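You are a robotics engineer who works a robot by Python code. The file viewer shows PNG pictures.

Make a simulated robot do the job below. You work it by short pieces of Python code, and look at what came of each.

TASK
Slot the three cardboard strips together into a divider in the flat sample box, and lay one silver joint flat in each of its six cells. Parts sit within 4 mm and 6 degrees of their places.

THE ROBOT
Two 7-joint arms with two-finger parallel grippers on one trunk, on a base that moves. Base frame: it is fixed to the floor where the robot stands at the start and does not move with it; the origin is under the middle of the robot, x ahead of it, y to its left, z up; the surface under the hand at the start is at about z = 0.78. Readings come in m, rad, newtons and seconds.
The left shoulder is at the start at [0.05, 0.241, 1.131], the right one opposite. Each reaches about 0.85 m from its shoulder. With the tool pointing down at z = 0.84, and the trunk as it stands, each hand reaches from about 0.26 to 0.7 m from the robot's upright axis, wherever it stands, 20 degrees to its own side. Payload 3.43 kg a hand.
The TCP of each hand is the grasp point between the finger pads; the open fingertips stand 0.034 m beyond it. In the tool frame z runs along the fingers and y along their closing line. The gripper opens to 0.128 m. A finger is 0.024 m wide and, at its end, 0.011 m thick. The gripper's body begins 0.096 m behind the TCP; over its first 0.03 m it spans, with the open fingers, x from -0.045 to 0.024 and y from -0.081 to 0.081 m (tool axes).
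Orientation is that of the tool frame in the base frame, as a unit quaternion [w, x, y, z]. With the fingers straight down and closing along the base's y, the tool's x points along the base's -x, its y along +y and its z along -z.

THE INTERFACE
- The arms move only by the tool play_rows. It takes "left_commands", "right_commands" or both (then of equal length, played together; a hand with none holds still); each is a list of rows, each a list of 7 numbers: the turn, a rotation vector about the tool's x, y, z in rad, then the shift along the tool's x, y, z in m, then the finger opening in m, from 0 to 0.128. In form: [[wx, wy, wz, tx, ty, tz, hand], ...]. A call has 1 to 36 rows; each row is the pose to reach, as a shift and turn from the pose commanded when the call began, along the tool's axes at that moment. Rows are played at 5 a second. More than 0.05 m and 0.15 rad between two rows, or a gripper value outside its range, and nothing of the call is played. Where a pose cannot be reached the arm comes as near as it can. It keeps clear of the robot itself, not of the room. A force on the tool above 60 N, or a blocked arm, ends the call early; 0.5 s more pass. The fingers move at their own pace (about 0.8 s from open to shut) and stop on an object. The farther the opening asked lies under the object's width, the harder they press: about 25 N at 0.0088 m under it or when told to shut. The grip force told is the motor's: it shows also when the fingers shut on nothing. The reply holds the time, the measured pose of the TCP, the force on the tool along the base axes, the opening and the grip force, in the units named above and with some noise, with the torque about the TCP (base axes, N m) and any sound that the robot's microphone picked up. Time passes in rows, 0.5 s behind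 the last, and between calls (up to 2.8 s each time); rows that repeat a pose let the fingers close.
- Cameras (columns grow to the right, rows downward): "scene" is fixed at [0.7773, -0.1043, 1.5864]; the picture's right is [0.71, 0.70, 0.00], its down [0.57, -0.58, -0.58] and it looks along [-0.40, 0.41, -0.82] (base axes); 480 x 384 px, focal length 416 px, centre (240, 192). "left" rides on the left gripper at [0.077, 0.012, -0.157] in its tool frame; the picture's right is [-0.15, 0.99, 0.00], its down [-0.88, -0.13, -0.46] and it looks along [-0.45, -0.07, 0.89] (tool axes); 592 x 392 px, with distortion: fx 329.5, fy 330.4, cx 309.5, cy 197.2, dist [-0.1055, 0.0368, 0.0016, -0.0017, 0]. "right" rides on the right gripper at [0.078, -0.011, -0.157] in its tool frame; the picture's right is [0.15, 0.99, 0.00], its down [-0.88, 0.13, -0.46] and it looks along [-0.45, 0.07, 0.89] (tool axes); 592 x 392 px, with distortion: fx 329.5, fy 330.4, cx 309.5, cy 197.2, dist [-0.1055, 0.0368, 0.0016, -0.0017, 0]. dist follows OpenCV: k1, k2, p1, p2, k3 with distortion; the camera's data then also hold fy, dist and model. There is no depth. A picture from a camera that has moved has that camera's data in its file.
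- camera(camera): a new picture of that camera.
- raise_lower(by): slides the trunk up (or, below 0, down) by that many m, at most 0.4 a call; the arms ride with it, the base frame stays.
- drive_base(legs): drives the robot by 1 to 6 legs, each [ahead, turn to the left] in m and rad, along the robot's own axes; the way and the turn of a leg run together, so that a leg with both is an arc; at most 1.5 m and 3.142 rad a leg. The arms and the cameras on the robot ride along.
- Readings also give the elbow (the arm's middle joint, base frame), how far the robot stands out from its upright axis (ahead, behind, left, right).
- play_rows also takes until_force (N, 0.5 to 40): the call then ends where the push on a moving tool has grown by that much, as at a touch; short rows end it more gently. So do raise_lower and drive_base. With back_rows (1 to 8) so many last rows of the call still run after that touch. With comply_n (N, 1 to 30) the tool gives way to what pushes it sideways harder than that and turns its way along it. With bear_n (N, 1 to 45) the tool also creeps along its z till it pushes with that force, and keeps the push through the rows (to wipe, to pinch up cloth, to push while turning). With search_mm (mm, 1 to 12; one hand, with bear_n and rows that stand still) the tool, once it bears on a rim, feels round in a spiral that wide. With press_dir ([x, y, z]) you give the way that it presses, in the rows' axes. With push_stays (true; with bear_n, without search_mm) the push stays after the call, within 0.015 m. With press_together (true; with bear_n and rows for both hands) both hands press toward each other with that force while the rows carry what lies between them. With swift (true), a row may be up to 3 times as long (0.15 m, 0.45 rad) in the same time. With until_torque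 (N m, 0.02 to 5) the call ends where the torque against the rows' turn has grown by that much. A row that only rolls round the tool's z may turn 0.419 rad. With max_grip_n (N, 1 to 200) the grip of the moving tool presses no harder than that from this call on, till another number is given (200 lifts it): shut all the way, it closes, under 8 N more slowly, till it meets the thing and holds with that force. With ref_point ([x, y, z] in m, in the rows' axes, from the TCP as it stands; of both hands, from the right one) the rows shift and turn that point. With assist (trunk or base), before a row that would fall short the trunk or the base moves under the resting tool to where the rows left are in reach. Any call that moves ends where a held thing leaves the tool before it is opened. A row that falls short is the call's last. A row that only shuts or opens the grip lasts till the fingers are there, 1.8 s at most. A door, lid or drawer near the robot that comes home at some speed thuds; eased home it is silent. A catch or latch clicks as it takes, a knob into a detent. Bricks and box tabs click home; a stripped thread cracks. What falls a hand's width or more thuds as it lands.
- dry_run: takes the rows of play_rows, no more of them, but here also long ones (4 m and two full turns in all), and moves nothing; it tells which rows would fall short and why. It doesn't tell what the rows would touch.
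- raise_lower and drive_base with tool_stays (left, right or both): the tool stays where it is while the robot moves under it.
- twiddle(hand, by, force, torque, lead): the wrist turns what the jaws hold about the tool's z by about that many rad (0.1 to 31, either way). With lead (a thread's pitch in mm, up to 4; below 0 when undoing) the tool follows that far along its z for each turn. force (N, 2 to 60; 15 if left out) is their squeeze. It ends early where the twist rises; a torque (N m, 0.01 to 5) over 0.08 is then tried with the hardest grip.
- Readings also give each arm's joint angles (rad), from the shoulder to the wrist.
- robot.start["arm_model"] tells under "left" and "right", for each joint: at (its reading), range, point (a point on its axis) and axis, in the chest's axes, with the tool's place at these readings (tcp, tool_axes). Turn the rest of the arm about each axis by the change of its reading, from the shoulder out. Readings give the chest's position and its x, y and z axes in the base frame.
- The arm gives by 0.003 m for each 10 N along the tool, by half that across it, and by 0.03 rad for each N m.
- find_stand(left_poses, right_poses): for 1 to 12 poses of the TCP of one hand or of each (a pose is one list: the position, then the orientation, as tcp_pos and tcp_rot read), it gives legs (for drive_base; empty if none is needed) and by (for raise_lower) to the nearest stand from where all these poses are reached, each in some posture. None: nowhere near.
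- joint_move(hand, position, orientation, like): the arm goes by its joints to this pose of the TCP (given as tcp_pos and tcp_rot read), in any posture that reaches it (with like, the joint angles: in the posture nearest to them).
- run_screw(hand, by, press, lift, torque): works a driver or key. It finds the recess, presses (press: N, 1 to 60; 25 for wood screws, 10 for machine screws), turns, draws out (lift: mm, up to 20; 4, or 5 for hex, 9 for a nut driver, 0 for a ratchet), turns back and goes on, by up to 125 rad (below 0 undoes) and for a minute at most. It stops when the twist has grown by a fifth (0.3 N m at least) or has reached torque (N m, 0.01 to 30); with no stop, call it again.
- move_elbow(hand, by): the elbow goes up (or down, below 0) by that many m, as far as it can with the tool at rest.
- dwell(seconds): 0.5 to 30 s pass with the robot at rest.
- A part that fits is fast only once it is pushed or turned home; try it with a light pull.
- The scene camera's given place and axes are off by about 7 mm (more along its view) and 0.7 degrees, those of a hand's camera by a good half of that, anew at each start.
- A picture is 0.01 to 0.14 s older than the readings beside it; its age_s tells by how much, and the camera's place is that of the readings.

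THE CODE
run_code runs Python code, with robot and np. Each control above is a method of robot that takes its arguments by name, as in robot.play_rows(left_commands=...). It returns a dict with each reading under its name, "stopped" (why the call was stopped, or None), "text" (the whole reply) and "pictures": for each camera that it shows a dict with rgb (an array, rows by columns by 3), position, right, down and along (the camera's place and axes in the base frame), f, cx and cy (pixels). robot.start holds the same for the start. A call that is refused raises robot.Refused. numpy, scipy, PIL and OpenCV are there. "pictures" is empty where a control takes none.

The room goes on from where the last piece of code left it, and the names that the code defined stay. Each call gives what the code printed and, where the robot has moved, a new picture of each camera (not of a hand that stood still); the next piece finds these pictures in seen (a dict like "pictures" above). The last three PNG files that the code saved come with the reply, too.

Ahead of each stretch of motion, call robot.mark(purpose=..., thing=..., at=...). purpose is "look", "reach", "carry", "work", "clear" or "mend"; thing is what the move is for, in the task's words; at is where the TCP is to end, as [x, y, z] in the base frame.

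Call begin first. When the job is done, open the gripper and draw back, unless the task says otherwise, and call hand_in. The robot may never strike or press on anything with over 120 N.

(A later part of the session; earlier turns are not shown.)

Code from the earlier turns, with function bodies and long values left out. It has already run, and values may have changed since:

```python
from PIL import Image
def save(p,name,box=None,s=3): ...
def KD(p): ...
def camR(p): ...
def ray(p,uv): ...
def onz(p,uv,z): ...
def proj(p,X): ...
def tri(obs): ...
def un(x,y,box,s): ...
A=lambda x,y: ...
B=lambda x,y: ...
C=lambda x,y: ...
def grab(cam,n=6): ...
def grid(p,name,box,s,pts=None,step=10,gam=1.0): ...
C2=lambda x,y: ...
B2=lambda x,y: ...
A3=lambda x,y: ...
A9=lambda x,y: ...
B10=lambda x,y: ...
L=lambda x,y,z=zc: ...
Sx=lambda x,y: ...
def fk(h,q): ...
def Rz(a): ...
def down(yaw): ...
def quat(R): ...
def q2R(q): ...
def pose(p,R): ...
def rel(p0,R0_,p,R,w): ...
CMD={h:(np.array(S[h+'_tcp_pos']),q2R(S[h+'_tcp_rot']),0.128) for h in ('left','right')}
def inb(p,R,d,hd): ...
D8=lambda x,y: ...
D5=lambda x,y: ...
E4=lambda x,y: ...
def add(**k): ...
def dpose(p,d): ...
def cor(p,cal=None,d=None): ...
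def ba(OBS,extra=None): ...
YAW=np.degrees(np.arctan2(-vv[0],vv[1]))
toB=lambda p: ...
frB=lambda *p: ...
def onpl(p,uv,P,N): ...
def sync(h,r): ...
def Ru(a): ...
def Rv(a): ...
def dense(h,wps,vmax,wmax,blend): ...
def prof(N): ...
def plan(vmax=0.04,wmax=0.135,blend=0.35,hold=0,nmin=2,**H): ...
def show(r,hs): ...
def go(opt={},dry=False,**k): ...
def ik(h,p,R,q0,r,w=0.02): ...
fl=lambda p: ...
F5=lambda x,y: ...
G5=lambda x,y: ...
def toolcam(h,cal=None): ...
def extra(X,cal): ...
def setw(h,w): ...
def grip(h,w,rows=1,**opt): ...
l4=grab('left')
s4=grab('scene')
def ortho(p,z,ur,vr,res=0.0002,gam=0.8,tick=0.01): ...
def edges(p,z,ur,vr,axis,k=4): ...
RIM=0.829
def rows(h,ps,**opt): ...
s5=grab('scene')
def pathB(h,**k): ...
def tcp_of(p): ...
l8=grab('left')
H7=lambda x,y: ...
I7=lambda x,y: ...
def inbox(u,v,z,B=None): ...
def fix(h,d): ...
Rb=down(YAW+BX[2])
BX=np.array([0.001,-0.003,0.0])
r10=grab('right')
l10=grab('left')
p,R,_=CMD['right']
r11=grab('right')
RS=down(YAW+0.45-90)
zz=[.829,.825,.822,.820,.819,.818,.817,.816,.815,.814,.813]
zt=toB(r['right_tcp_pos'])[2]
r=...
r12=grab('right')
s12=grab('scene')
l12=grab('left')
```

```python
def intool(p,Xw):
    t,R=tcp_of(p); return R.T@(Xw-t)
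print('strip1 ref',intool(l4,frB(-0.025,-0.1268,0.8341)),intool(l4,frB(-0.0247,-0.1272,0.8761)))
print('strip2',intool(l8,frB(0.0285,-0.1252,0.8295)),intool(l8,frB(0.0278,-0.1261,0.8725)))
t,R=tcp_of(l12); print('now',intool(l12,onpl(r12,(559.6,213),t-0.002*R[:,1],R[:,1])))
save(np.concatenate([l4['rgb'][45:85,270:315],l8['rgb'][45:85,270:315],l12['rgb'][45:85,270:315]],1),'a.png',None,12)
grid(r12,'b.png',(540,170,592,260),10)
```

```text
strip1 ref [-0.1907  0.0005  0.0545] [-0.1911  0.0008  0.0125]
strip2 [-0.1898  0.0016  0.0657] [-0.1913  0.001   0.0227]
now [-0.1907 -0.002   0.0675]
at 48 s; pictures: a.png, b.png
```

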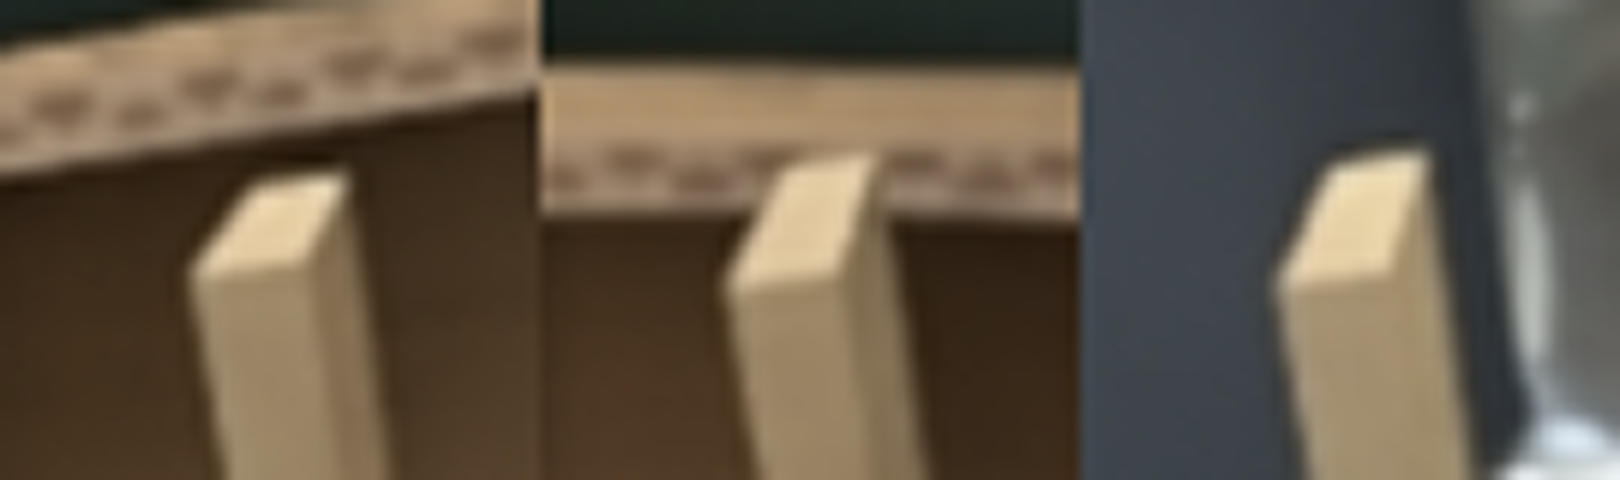

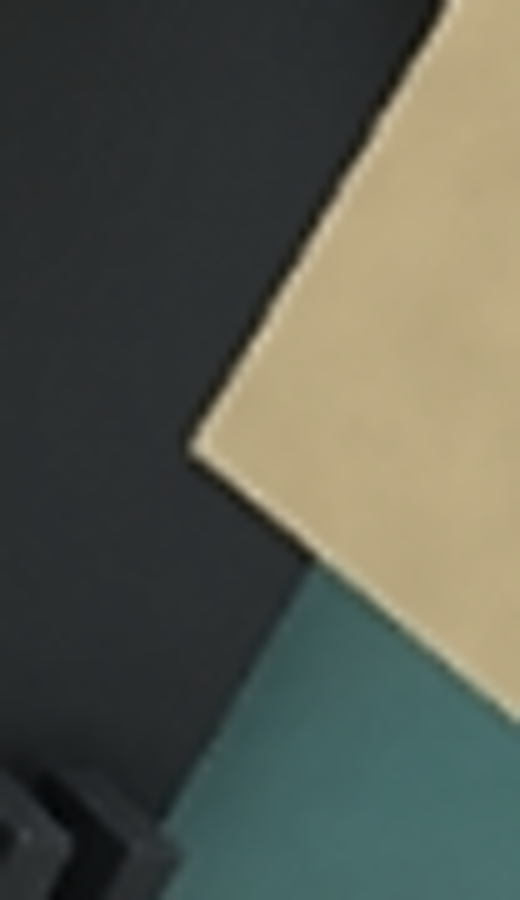

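```python
RH1=(frB(0.05,-0.25,1.0),Ru(45)@down(YAW),0.0)
robot.mark(purpose='mend',thing='first long cardboard strip',at=fl(RH1[0]))
r=go(right=[(frB(0.005,-0.02,0.93),RS,0.0),RH1],vmax=0.025,wmax=0.11,blend=1.0)
LB2=Ru(-2.0)@down(YAW-90)
print('bottom corners rel TCP',(LB2@np.array([-0.190,0,0.0665]))@Rz(YAW),(LB2@np.array([0.061,0,0.0565]))@Rz(YAW))
robot.mark(purpose='carry',thing='second long cardboard strip',at=fl(frB(-0.0266,0.0635,0.843)))
r=go(left=[(frB(-0.0266,0.0635,0.935),LB2,0),(frB(-0.0266,0.0635,0.897),LB2,0)],vmax=0.025,blend=0.7)
l13=grab('left'); r13=grab('right'); s13=grab('scene')
def boxmeas(l,us,zb):
    print('tcp',toB(tcp_of(l)[0]))
    print('left wall',edges(l,RIM,(-.07,-.04),(.115,.137),'v'),edges(l,RIM,(.04,.07),(.115,.137),'v'))
    print('strip end',edges(l,zb,(us-.001,us+.001),(.112,.13),'v'))
    print('near',edges(l,RIM,(-.09,-.07),(.09,.115),'u'),edges(l,RIM,(-.09,-.07),(.02,.04),'u'),'\nfar',edges(l,RIM,(.07,.095),(.09,.115),'u'),edges(l,RIM,(.07,.095),(.0,.02),'u'))
    print('strip top',edges(l,zb+.044,(us-.012,us+.012),(.09,.115),'u'))
boxmeas(l13,-0.027,0.839)
Image.fromarray(ortho(l13,RIM,(-0.1,0.1),(0.05,0.15),0.00013)).save('a.png')
grid(s13,'c.png',(150,140,320,384),6,gam=0.8)
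```

```text
t 52.2 stopped None ["right joints allow a turn about the tool's z of: [5.585, -0.698]"]
right B [ 0.049  -0.2508  0.9982] cmd [ 0.05 -0.25  1.  ] rot err(B,deg) [ 0.44  0.18 -0.2 ] F [-0.2 -0.1  0.2] M [-0.03  0.02  0.  ] w 0.0433 14.2 q [1.194, 1.004, -0.988, 1.881, -1.127, 1.309, -2.361] chest [0.1469, 0.0175, 1.1327]
bottom corners rel TCP [ 0.     -0.1922 -0.0598] [-0.      0.059  -0.0586]
t 55.2 stopped None ["left joints allow a turn about the tool's z of: [2.793, -3.142]"]
left B [-0.0244  0.0623  0.8944] cmd [-0.0266  0.0635  0.897 ] rot err(B,deg) [ 0.1  -0.13  0.27] F [-0.6 -0.1 -0.6] M [-0.01 -0.02  0.01] w 0.0036 24.5 q [1.41, 0.901, -1.403, 2.258, 1.525, -1.632, -0.176] chest [0.1475, 0.0183, 1.1325]
tcp [-0.0258  0.0632  0.894 ]
left wall [(132.3, 13.5), (128.6, -3.9), (126.7, 3.8), (125.3, -16.3)] [(131.9, 14.5), (128.3, -3.9), (126.5, 3.9), (125.2, -18.6)]
strip end [(127.2, 5.8), (126.1, -18.8), (122.6, 26.1), (117.3, -10.2)]
near [(-83.2, 5.0), (-80.5, 5.8), (-79.1, -12.8), (-73.9, -1.1)] [(-83.9, 4.9), (-82.6, -2.2), (-80.9, 5.5), (-79.2, -10.7)] 
far [(74.3, 1.8), (77.3, 2.4), (82.3, 7.0), (83.7, -15.6)] [(78.8, 1.9), (80.2, -0.9), (81.9, 4.2), (83.5, -11.1)]
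strip top [(-27.8, 10.1), (-26.5, -0.5), (-23.3, -3.6), (-21.3, -6.8)]
at 55 s; pictures: scene, right, left, a.png, c.png
```

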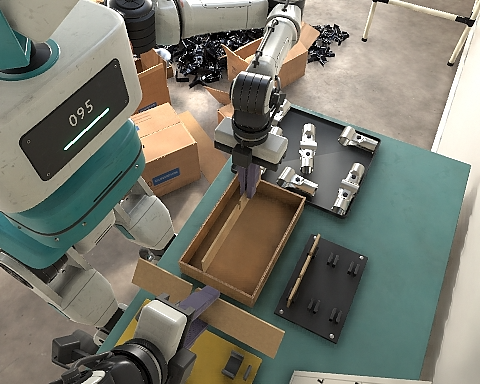

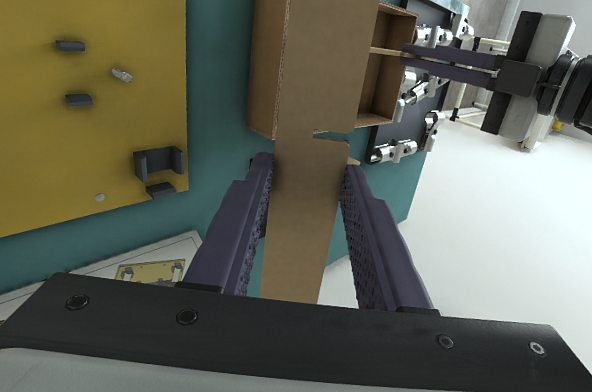

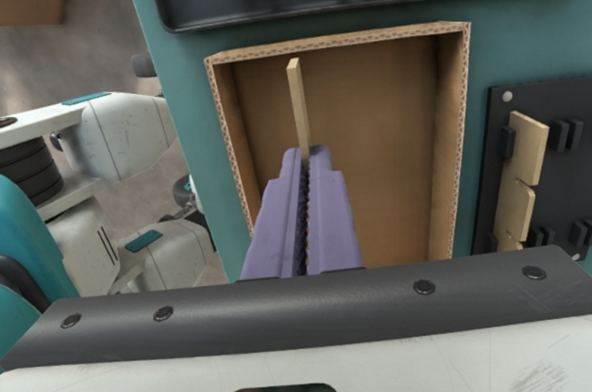

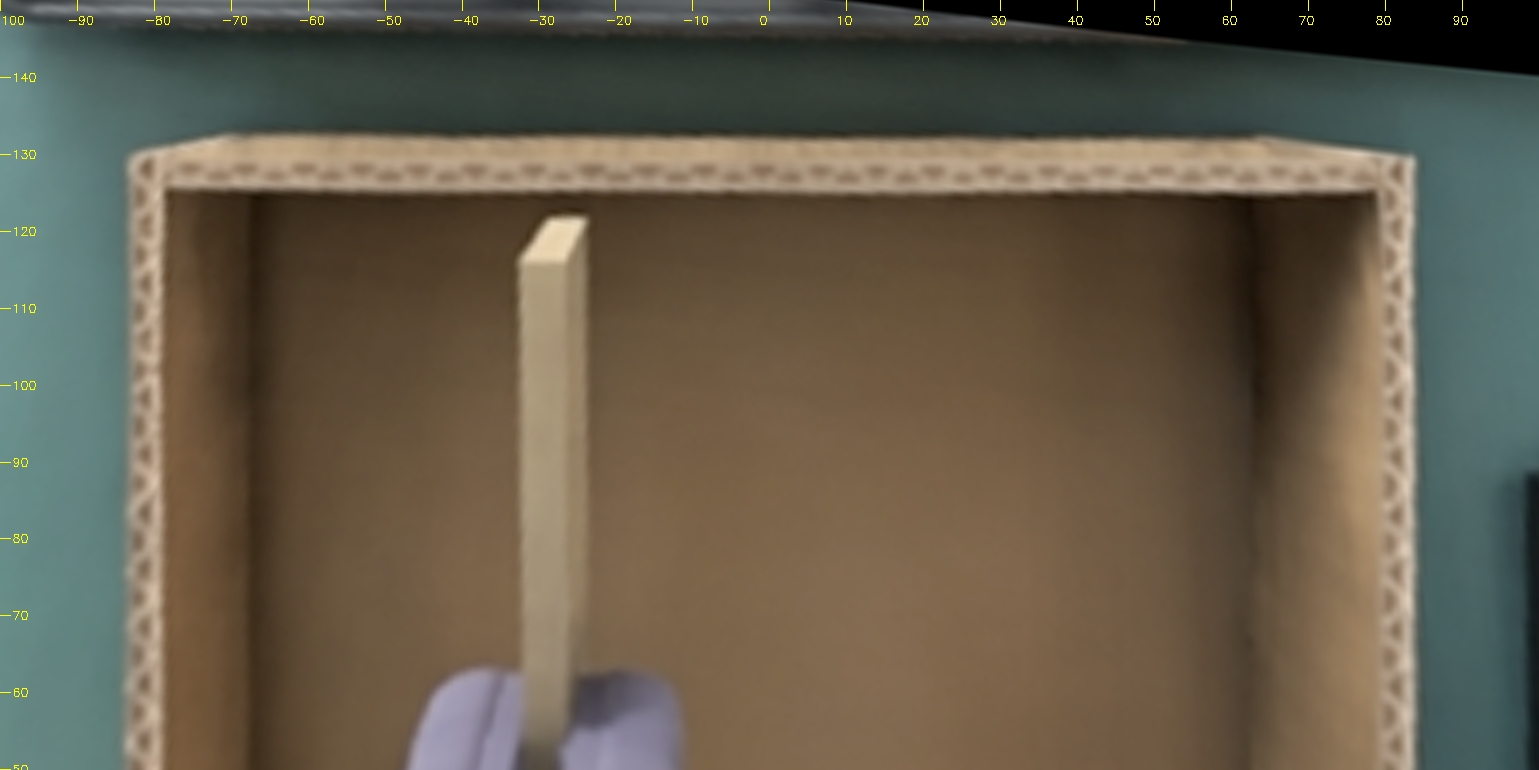

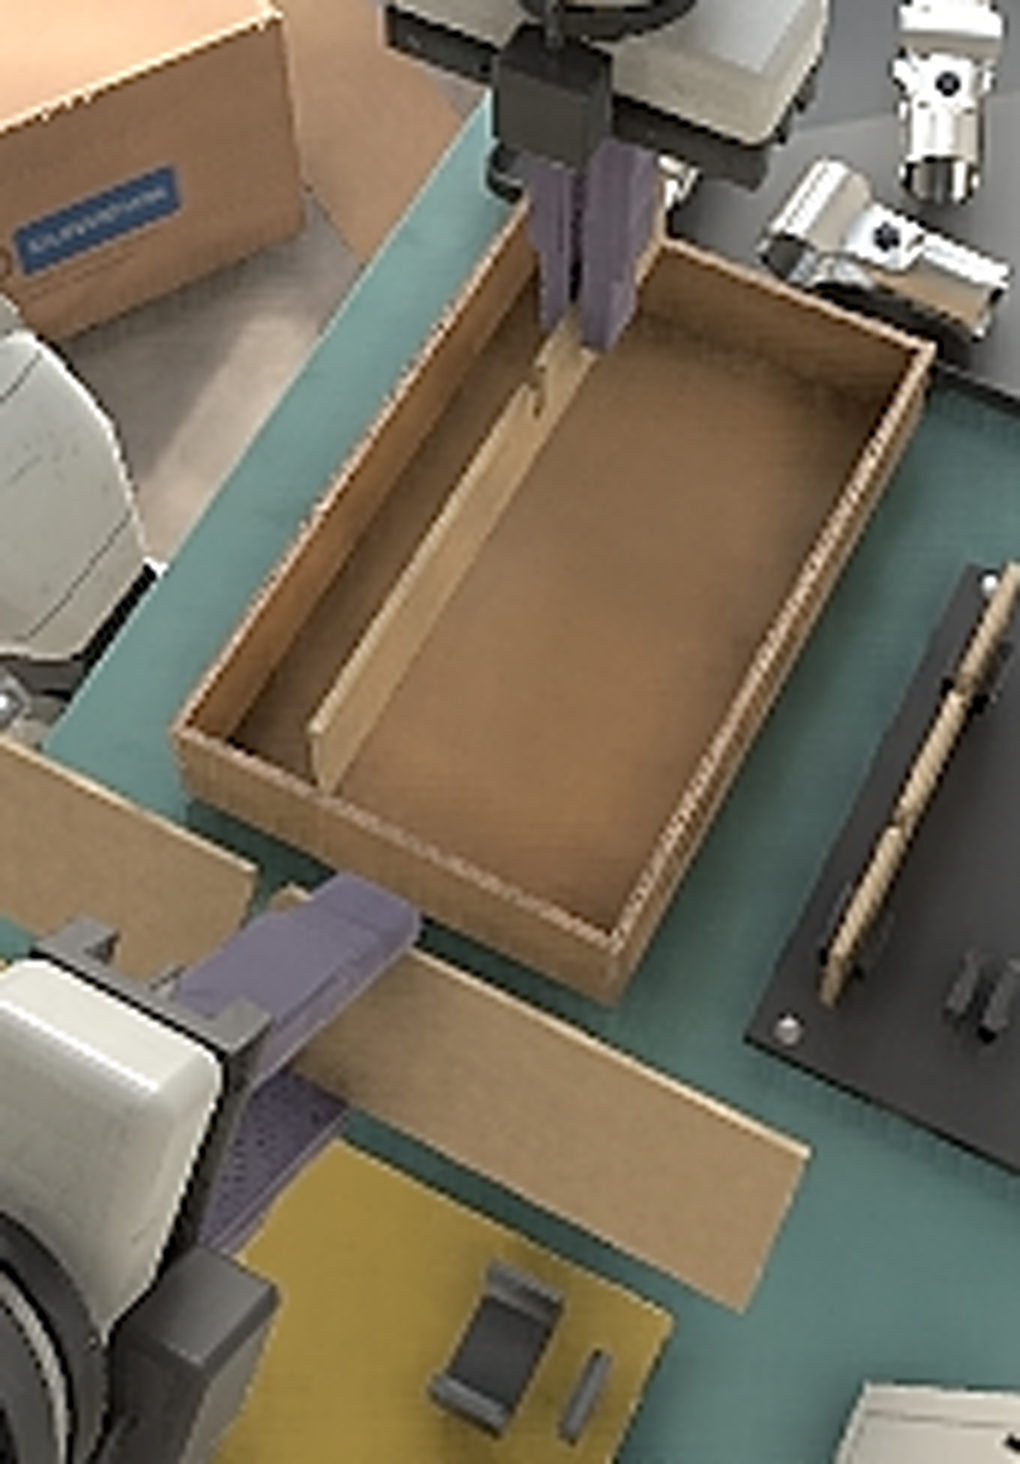

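```python
fix('left',[0.001,-0.0005,-0.0025]); CMD['left']=(CMD['left'][0],Rz(0.2)@CMD['left'][1],0)
zz=[.894,.893,.891,.889,.887,.885,.881,.876,.871,.866,.861,.856,.852,.849,.847,.846,.845,.844,.843,.842,.841,.840,.839]
r=rows('left',[(frB(-0.0271,0.0646,z),LB2,0) for z in zz],until_force=4)
l14=grab('left'); s14=grab('scene')
boxmeas(l14,-0.027,0.784)
Image.fromarray(ortho(l14,RIM,(-0.1,0.1),(0.05,0.15),0.00013)).save('a.png')
Image.fromarray(np.concatenate([ortho(s5,RIM,(-0.1,0.1),(-0.15,0.15),0.0003),ortho(s14,RIM,(-0.1,0.1),(-0.15,0.15),0.0003)],1)).save('b.png')
```

```text
t 58.5 stopped stopped in row 14 (left hand): the force on the tool changed by as much as was asked; the commanded pose now lies on the row's line, as far along as the tool got ["left joints allow a turn about the tool's z of: [2.793, -3.142]", "stopped in row 14 (left hand): the force on the tool changed by as much as was asked; the commanded pose now lies on the row's line, as far along as the tool got"]
left B [-0.0269  0.0632  0.8578] cmd [-0.0271  0.0646  0.839 ] rot err(B,deg) [-0.52 -0.45 -0.21] F [-0.8  0.8  1.1] M [-0.24  0.01 -0.03] w 0.0036 25.2 q [1.328, 0.916, -1.45, 2.262, 1.414, -1.564, -0.201] chest [0.1474, 0.0183, 1.1325]
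tcp [-0.0275  0.0637  0.8569]
left wall [(131.0, 12.3), (126.2, -4.5), (123.9, 4.5), (122.7, -19.8)] [(130.7, 8.5), (126.0, -4.1), (124.1, 4.4), (122.9, -21.5)]
strip end [(127.6, 10.5), (124.9, 4.0), (121.7, -7.9), (117.4, -6.9)]
near [(-84.2, 4.8), (-81.5, 5.6), (-80.2, -14.7), (-76.5, -1.2)] [(-84.7, 4.7), (-83.6, -2.3), (-81.6, 5.9), (-80.1, -12.4)] 
far [(75.1, 1.9), (78.5, -1.7), (80.3, 6.6), (81.6, -16.6)] [(77.2, 2.5), (80.1, 4.7), (81.7, -12.3), (93.3, -4.3)]
strip top [(-31.6, -0.8), (-30.2, 16.7), (-25.3, -11.3), (-23.2, -6.2)]
at 58 s; pictures: scene, left, a.png, b.png
```

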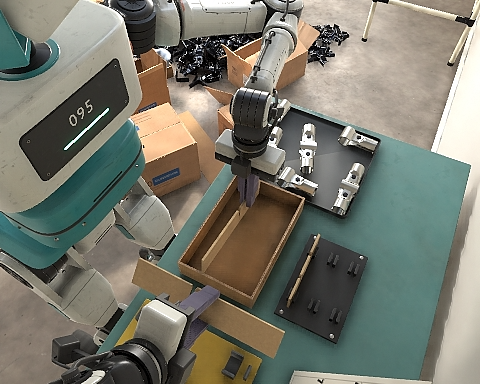

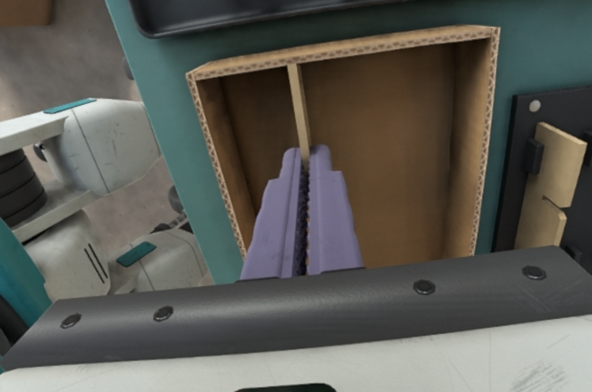

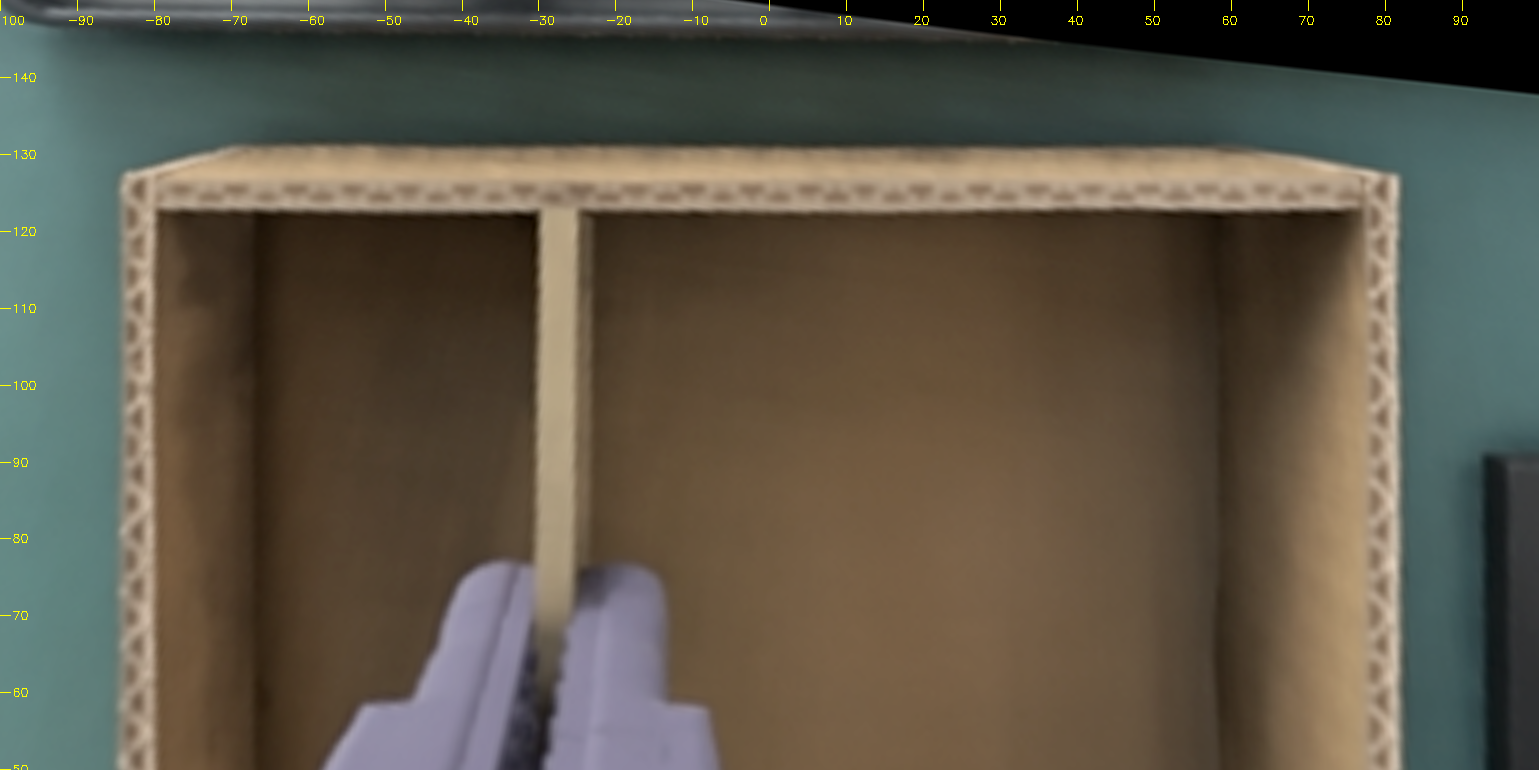

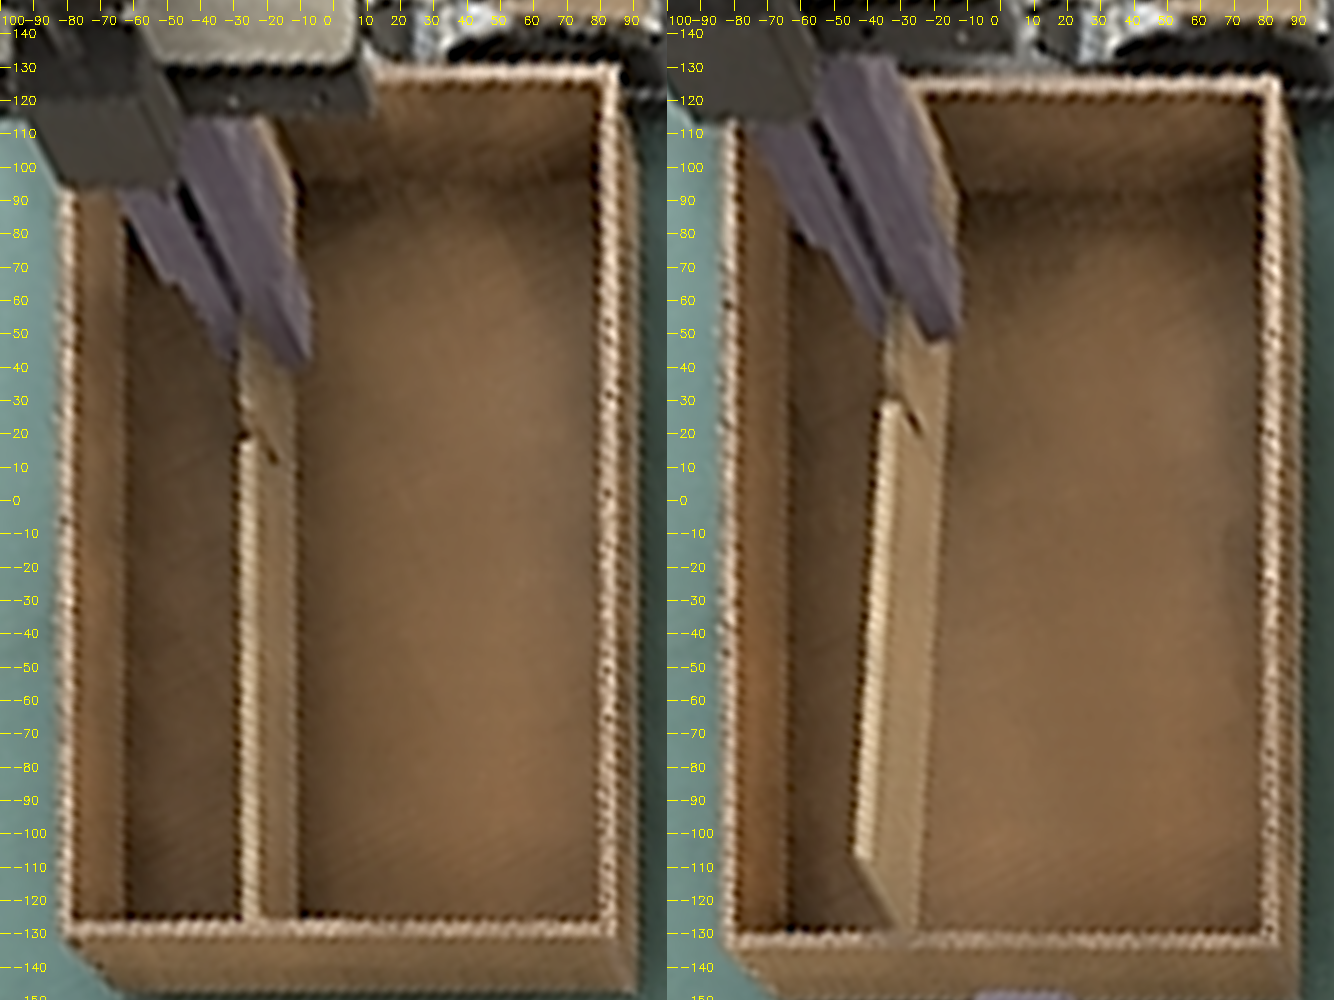

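```python
CMD['left']=(frB(-0.0271,0.0646,0.857),LB2,0)
def about(Pz,C,Rd,d=(0,0,0)): return (C+Rd@(Pz[0]-C)+Rz(YAW)@np.array(d),Rd@Pz[1],Pz[2])
Cc=frB(-0.027,-0.1305,0.829); P_=CMD['left']
ps=[about(P_,Cc,Ru(7.0*f),(0,0,0.004*f)) for f in (.08,.25,.45,.65,.83,.95,1)]
robot.mark(purpose='mend',thing='second long cardboard strip',at=fl(ps[-1][0]))
r=rows('left',ps)
l15=grab('left'); s15=grab('scene'); r15=grab('right')
boxmeas(l15,-0.027,0.826)
Image.fromarray(ortho(l15,RIM,(-0.1,0.1),(0.05,0.15),0.00013)).save('a.png')
Image.fromarray(np.concatenate([ortho(s4,RIM,(-0.1,0.1),(-0.15,0.17),0.0003),ortho(s15,RIM,(-0.1,0.1),(-0.15,0.17),0.0003)],1)).save('b.png')
for s_ in (s4,s15): print([edges(s_,RIM,(-.06,-.01),(v,v+.02),'u',3) for v in (-.09,-.04,.01)])
```

```text
t 60.1 stopped None ["left joints allow a turn about the tool's z of: [2.793, -3.142]"]
left B [-0.0272  0.0601  0.8857] cmd [-0.0271  0.0597  0.8846] rot err(B,deg) [-0.05 -0.31 -0.14] F [-0.4  0.4  0.4] M [ 0.   -0.02  0.  ] w 0.0036 24.6 q [1.415, 0.789, -1.449, 2.234, 1.478, -1.733, -0.098] chest [0.1475, 0.0182, 1.1325]
tcp [-0.0278  0.0609  0.885 ]
left wall [(127.9, 14.1), (126.7, -3.6), (125.0, 3.6), (123.5, -15.4)] [(128.0, 16.2), (126.7, -3.9), (125.0, 3.7), (123.6, -16.5)]
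strip end [(128.0, 13.3), (126.7, -2.6), (123.9, -5.6), (122.6, 2.9)]
near [(-84.8, 4.7), (-82.2, 5.1), (-80.7, -12.4), (-76.0, -1.3)] [(-85.2, 4.7), (-84.0, -2.1), (-82.2, 5.5), (-80.6, -10.8)] 
far [(75.0, 3.2), (75.5, 3.1), (80.9, 6.9), (82.1, -15.2)] [(77.7, 3.3), (78.9, -1.1), (80.8, 5.0), (82.2, -12.5)]
strip top [(-29.7, 13.5), (-25.2, -5.1), (-23.1, -9.0), (-21.9, 0.7)]
[[(-42.3, 9.3), (-37.5, -2.3), (-24.0, -3.1)], [(-42.6, 8.8), (-37.6, -2.6), (-23.9, -2.1)], [(-45.5, -1.7), (-42.7, 7.4), (-24.2, -4.4)]]
[[(-44.1, 9.5), (-39.2, -2.9), (-25.2, -2.6)], [(-43.5, 9.3), (-38.7, -3.4), (-24.4, -2.3)], [(-42.9, 9.1), (-37.9, -2.6), (-23.9, -4.2)]]
at 60 s; pictures: scene, left, a.png, b.png
```

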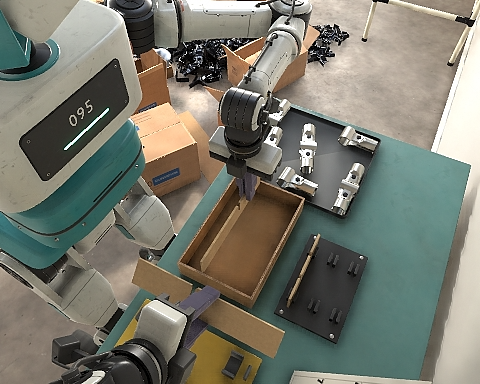

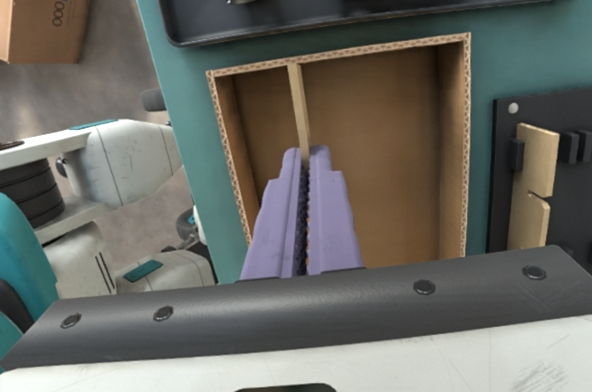

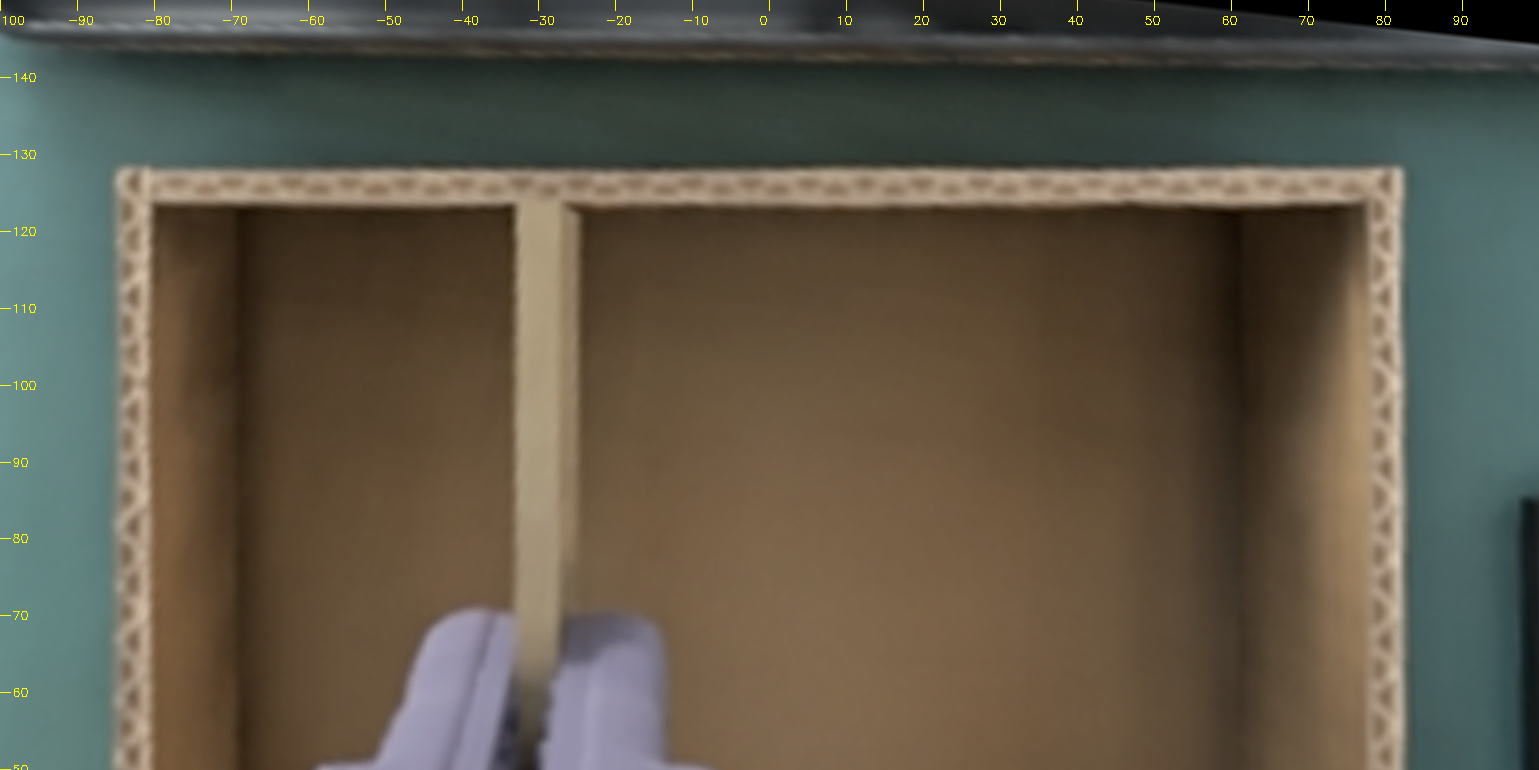

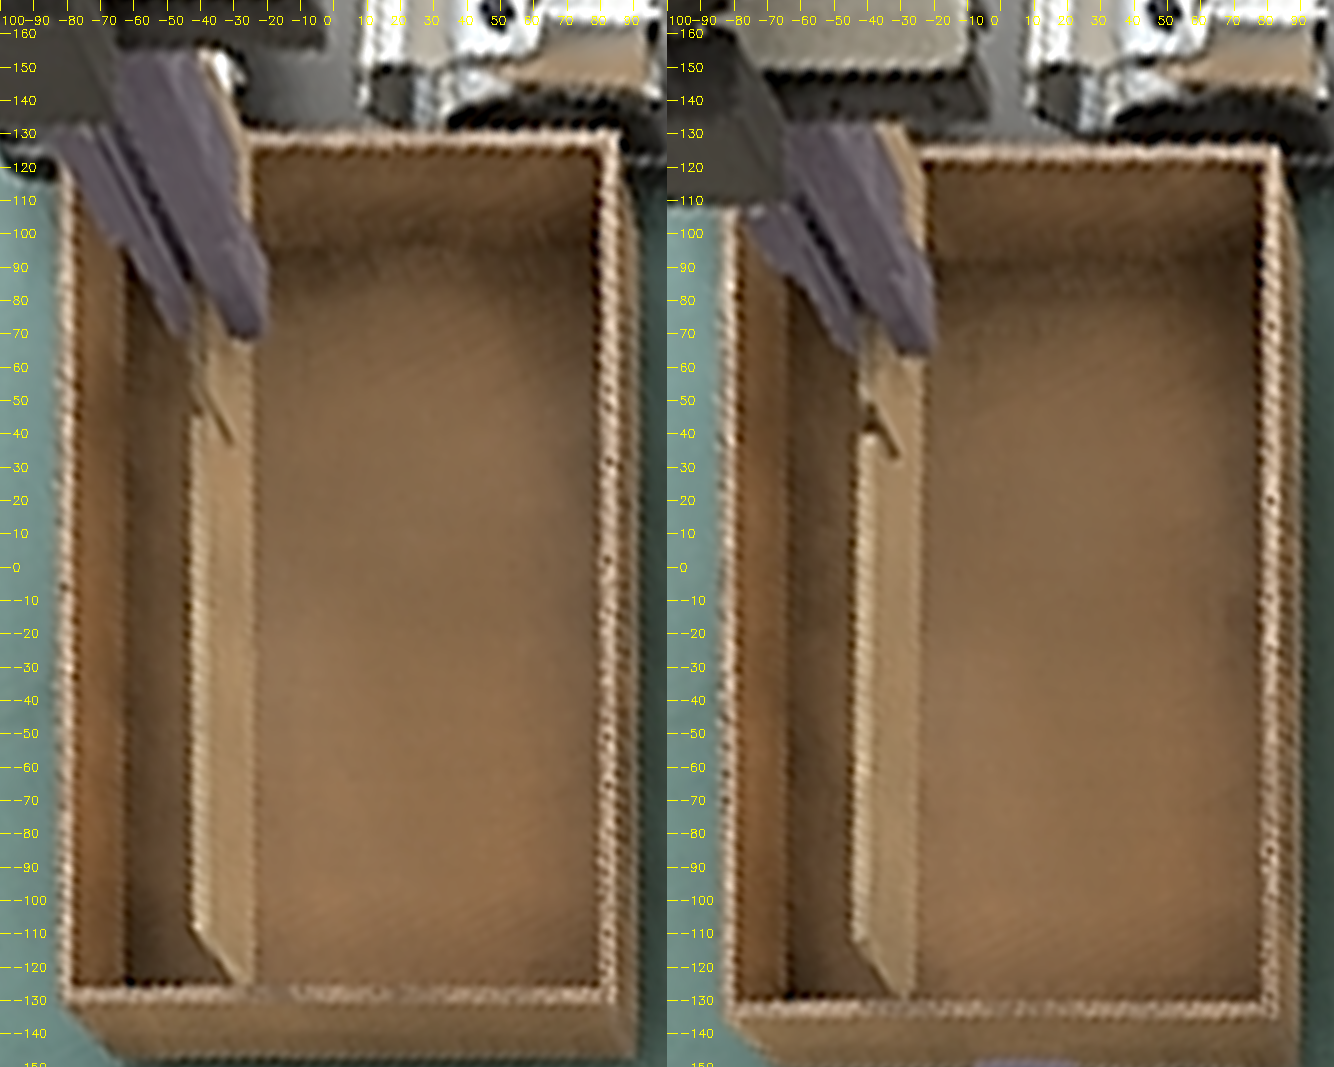

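```python
p,R,_=CMD['left']; Cl=frB(-0.027,0.1225,0.825)
P1=about((p,R,0),Cl,Rv(0.3)@Rz(0.1),(-0.001,0.0018,-0.001)); Cl2=Cl+Rz(YAW)@np.array([-0.001,0.0018,-0.001])
ps=[about((p,R,0),Cl,Rv(0.15),(-0.0005,0.001,-0.0005)),P1]+[about(P1,Cl2,Ru(2.0*f)) for f in (.1,.3,.5,.7,.88,1)]
r=rows('left',ps,until_force=2)
s16=grab('scene'); l16=grab('left')
print([edges(s16,RIM,(-.06,-.01),(v,v+.02),'u',3) for v in (-.09,-.04,.01)])
boxmeas(l16,-0.028,0.823)
Image.fromarray(np.concatenate([ortho(s15,RIM,(-0.1,0.1),(-0.15,0.17),0.0003),ortho(s16,RIM,(-0.1,0.1),(-0.15,0.17),0.0003)],1)).save('b.png')
```

```text
t 62.0 stopped None ["left joints allow a turn about the tool's z of: [2.793, -3.142]"]
left B [-0.0278  0.0587  0.8821] cmd [-0.0277  0.0595  0.8813] rot err(B,deg) [-0.07  0.01 -0.28] F [-0.5 -0.6  0.1] M [ 0.04  0.01 -0.01] w 0.0036 24.9 q [1.415, 0.759, -1.463, 2.215, 1.477, -1.759, -0.086] chest [0.1475, 0.0183, 1.1325]
[[(-44.3, -2.1), (-41.8, 8.7), (-23.9, -3.2)], [(-41.8, 9.1), (-36.8, -3.3), (-23.7, -3.3)], [(-41.7, 8.1), (-37.0, -2.1), (-23.5, -4.0)]]
tcp [-0.0272  0.0601  0.8813]
left wall [(127.9, 14.2), (125.0, 3.8), (123.7, -13.6), (122.2, -3.8)] [(128.0, 16.7), (126.6, -4.0), (123.7, -14.9), (122.0, -4.8)]
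strip end [(129.6, -0.8), (128.1, 13.6), (126.3, -4.9), (125.0, 5.0)]
near [(-83.5, 4.8), (-80.8, 5.5), (-79.4, -13.4), (-74.8, -1.1)] [(-83.9, 4.6), (-82.7, -2.1), (-80.9, 5.7), (-79.3, -10.9)] 
far [(75.0, 2.2), (78.8, 2.1), (81.6, 6.1), (83.1, -15.6)] [(78.5, 3.8), (81.7, 5.2), (83.1, -14.5), (84.6, 1.5)]
strip top [(-29.5, 13.2), (-24.9, -4.2), (-22.8, -9.5), (-21.6, 0.7)]
at 62 s; pictures: scene, left, b.png
```

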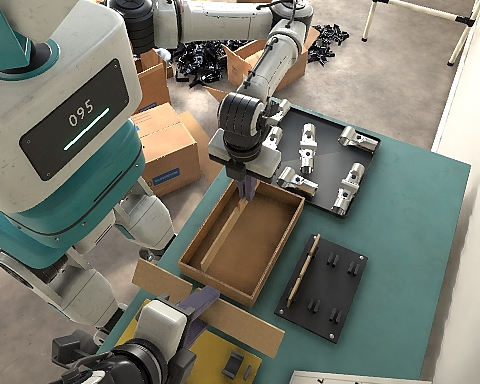

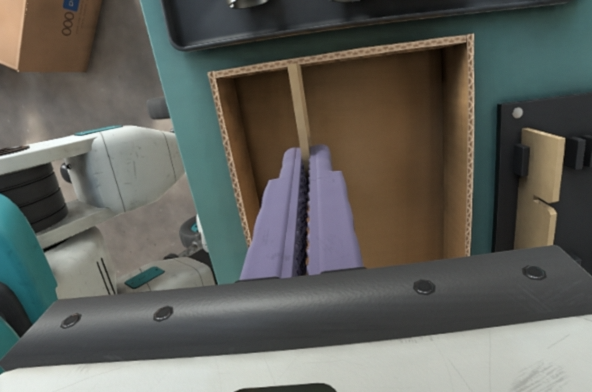

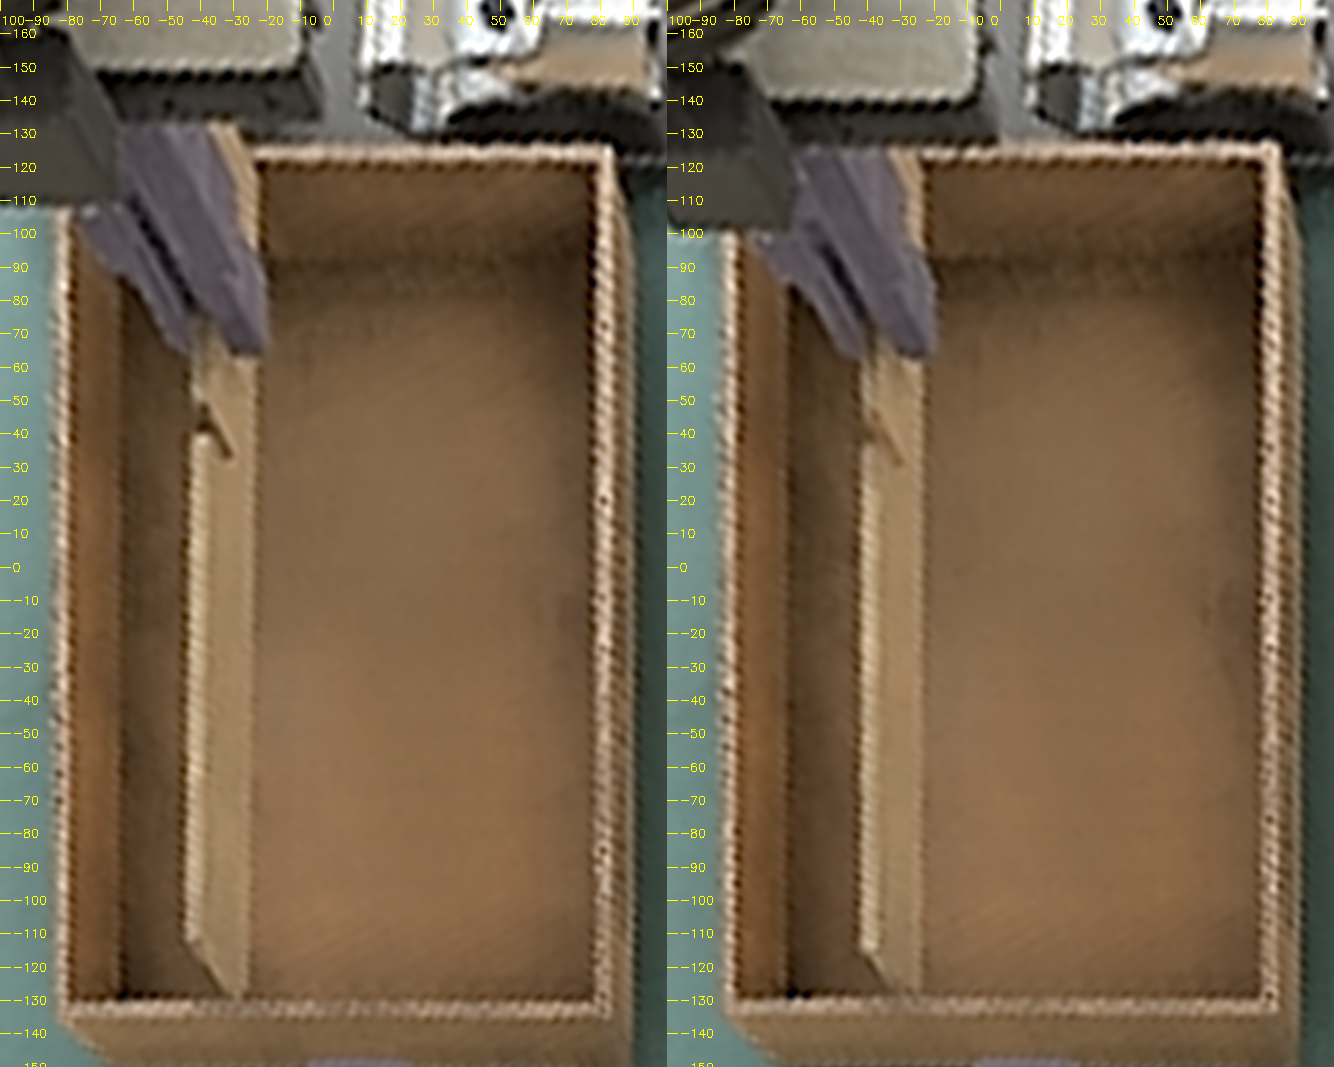

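```python
p,R,_=CMD['left']; b=toB(p)
robot.mark(purpose='carry',thing='second long cardboard strip',at=fl(frB(b[0],b[1],0.843)))
zz=[.879,.875,.870,.865,.860,.855,.851,.848,.846,.845,.844,.843,.842,.841,.840,.839,.838,.837]
r=rows('left',[(frB(b[0],b[1]-0.0003,z),R,0) for z in zz],until_force=3.5)
CMD['left']=(frB(b[0],b[1]-0.0003,toB(r['left_tcp_pos'])[2]),R,0)
s17=grab('scene'); l17=grab('left')
for s_ in (s5,s17): print([edges(s_,RIM,(-.04,-.0),(v,v+.02),'u',3) for v in (-.11,-.05,-.01)])
boxmeas(l17,-0.028,0.784)
Image.fromarray(ortho(l17,RIM,(-0.1,0.1),(0.05,0.15),0.00013)).save('a.png')
Image.fromarray(np.concatenate([ortho(s5,RIM,(-0.1,0.1),(-0.15,0.17),0.0003),ortho(s17,RIM,(-0.1,0.1),(-0.15,0.17),0.0003)],1)).save('b.png')
```

```text
t 65.7 stopped stopped in row 16 (left hand): the force on the tool changed by as much as was asked; the commanded pose now lies on the row's line, as far along as the tool got ["left joints allow a turn about the tool's z of: [2.793, -3.142]", "stopped in row 16 (left hand): the force on the tool changed by as much as was asked; the commanded pose now lies on the row's line, as far along as the tool got"]
left B [-0.0282  0.0604  0.8417] cmd [-0.0277  0.0592  0.837 ] rot err(B,deg) [-0.21 -0.38 -0.31] F [0.2 0.3 0.8] M [ 0.05 -0.02  0.  ] w 0.0036 24.9 q [1.337, 0.761, -1.522, 2.203, 1.358, -1.698, -0.096] chest [0.1475, 0.0182, 1.1325]
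[[(-27.5, 11.0), (-22.8, -8.2), (-11.1, -4.1)], [(-27.8, 9.6), (-23.1, -4.7), (-11.3, -4.7)], [(-28.0, 9.9), (-23.3, -5.5), (-11.6, -4.3)]]
[[(-30.1, 10.0), (-25.4, -5.6), (-13.3, -5.0)], [(-29.8, 10.1), (-25.2, -5.1), (-13.1, -3.8)], [(-29.8, 9.5), (-25.0, -4.0), (-12.9, -4.8)]]
tcp [-0.0269  0.0599  0.8423]
left wall [(127.2, 17.9), (126.1, -4.5), (122.9, -16.9), (121.3, -4.4)] [(127.1, 19.2), (125.9, -4.6), (122.9, -16.9), (121.2, -5.5)]
strip end [(129.7, 10.9), (128.7, -2.7), (126.4, 2.2), (125.0, -10.8)]
near [(-83.1, 4.6), (-80.4, 5.8), (-79.0, -15.0), (-75.5, -1.0)] [(-83.6, 4.9), (-82.5, -2.7), (-80.4, 6.5), (-79.0, -14.2)] 
far [(76.7, 2.6), (80.3, -1.9), (82.3, 6.9), (83.6, -17.6)] [(79.1, 2.8), (82.1, 5.0), (83.5, -13.6), (94.5, -4.3)]
strip top [(-30.4, -1.2), (-29.1, 18.1), (-24.4, -11.9), (-22.4, -6.4)]
at 66 s; pictures: scene, left, a.png, b.png
```

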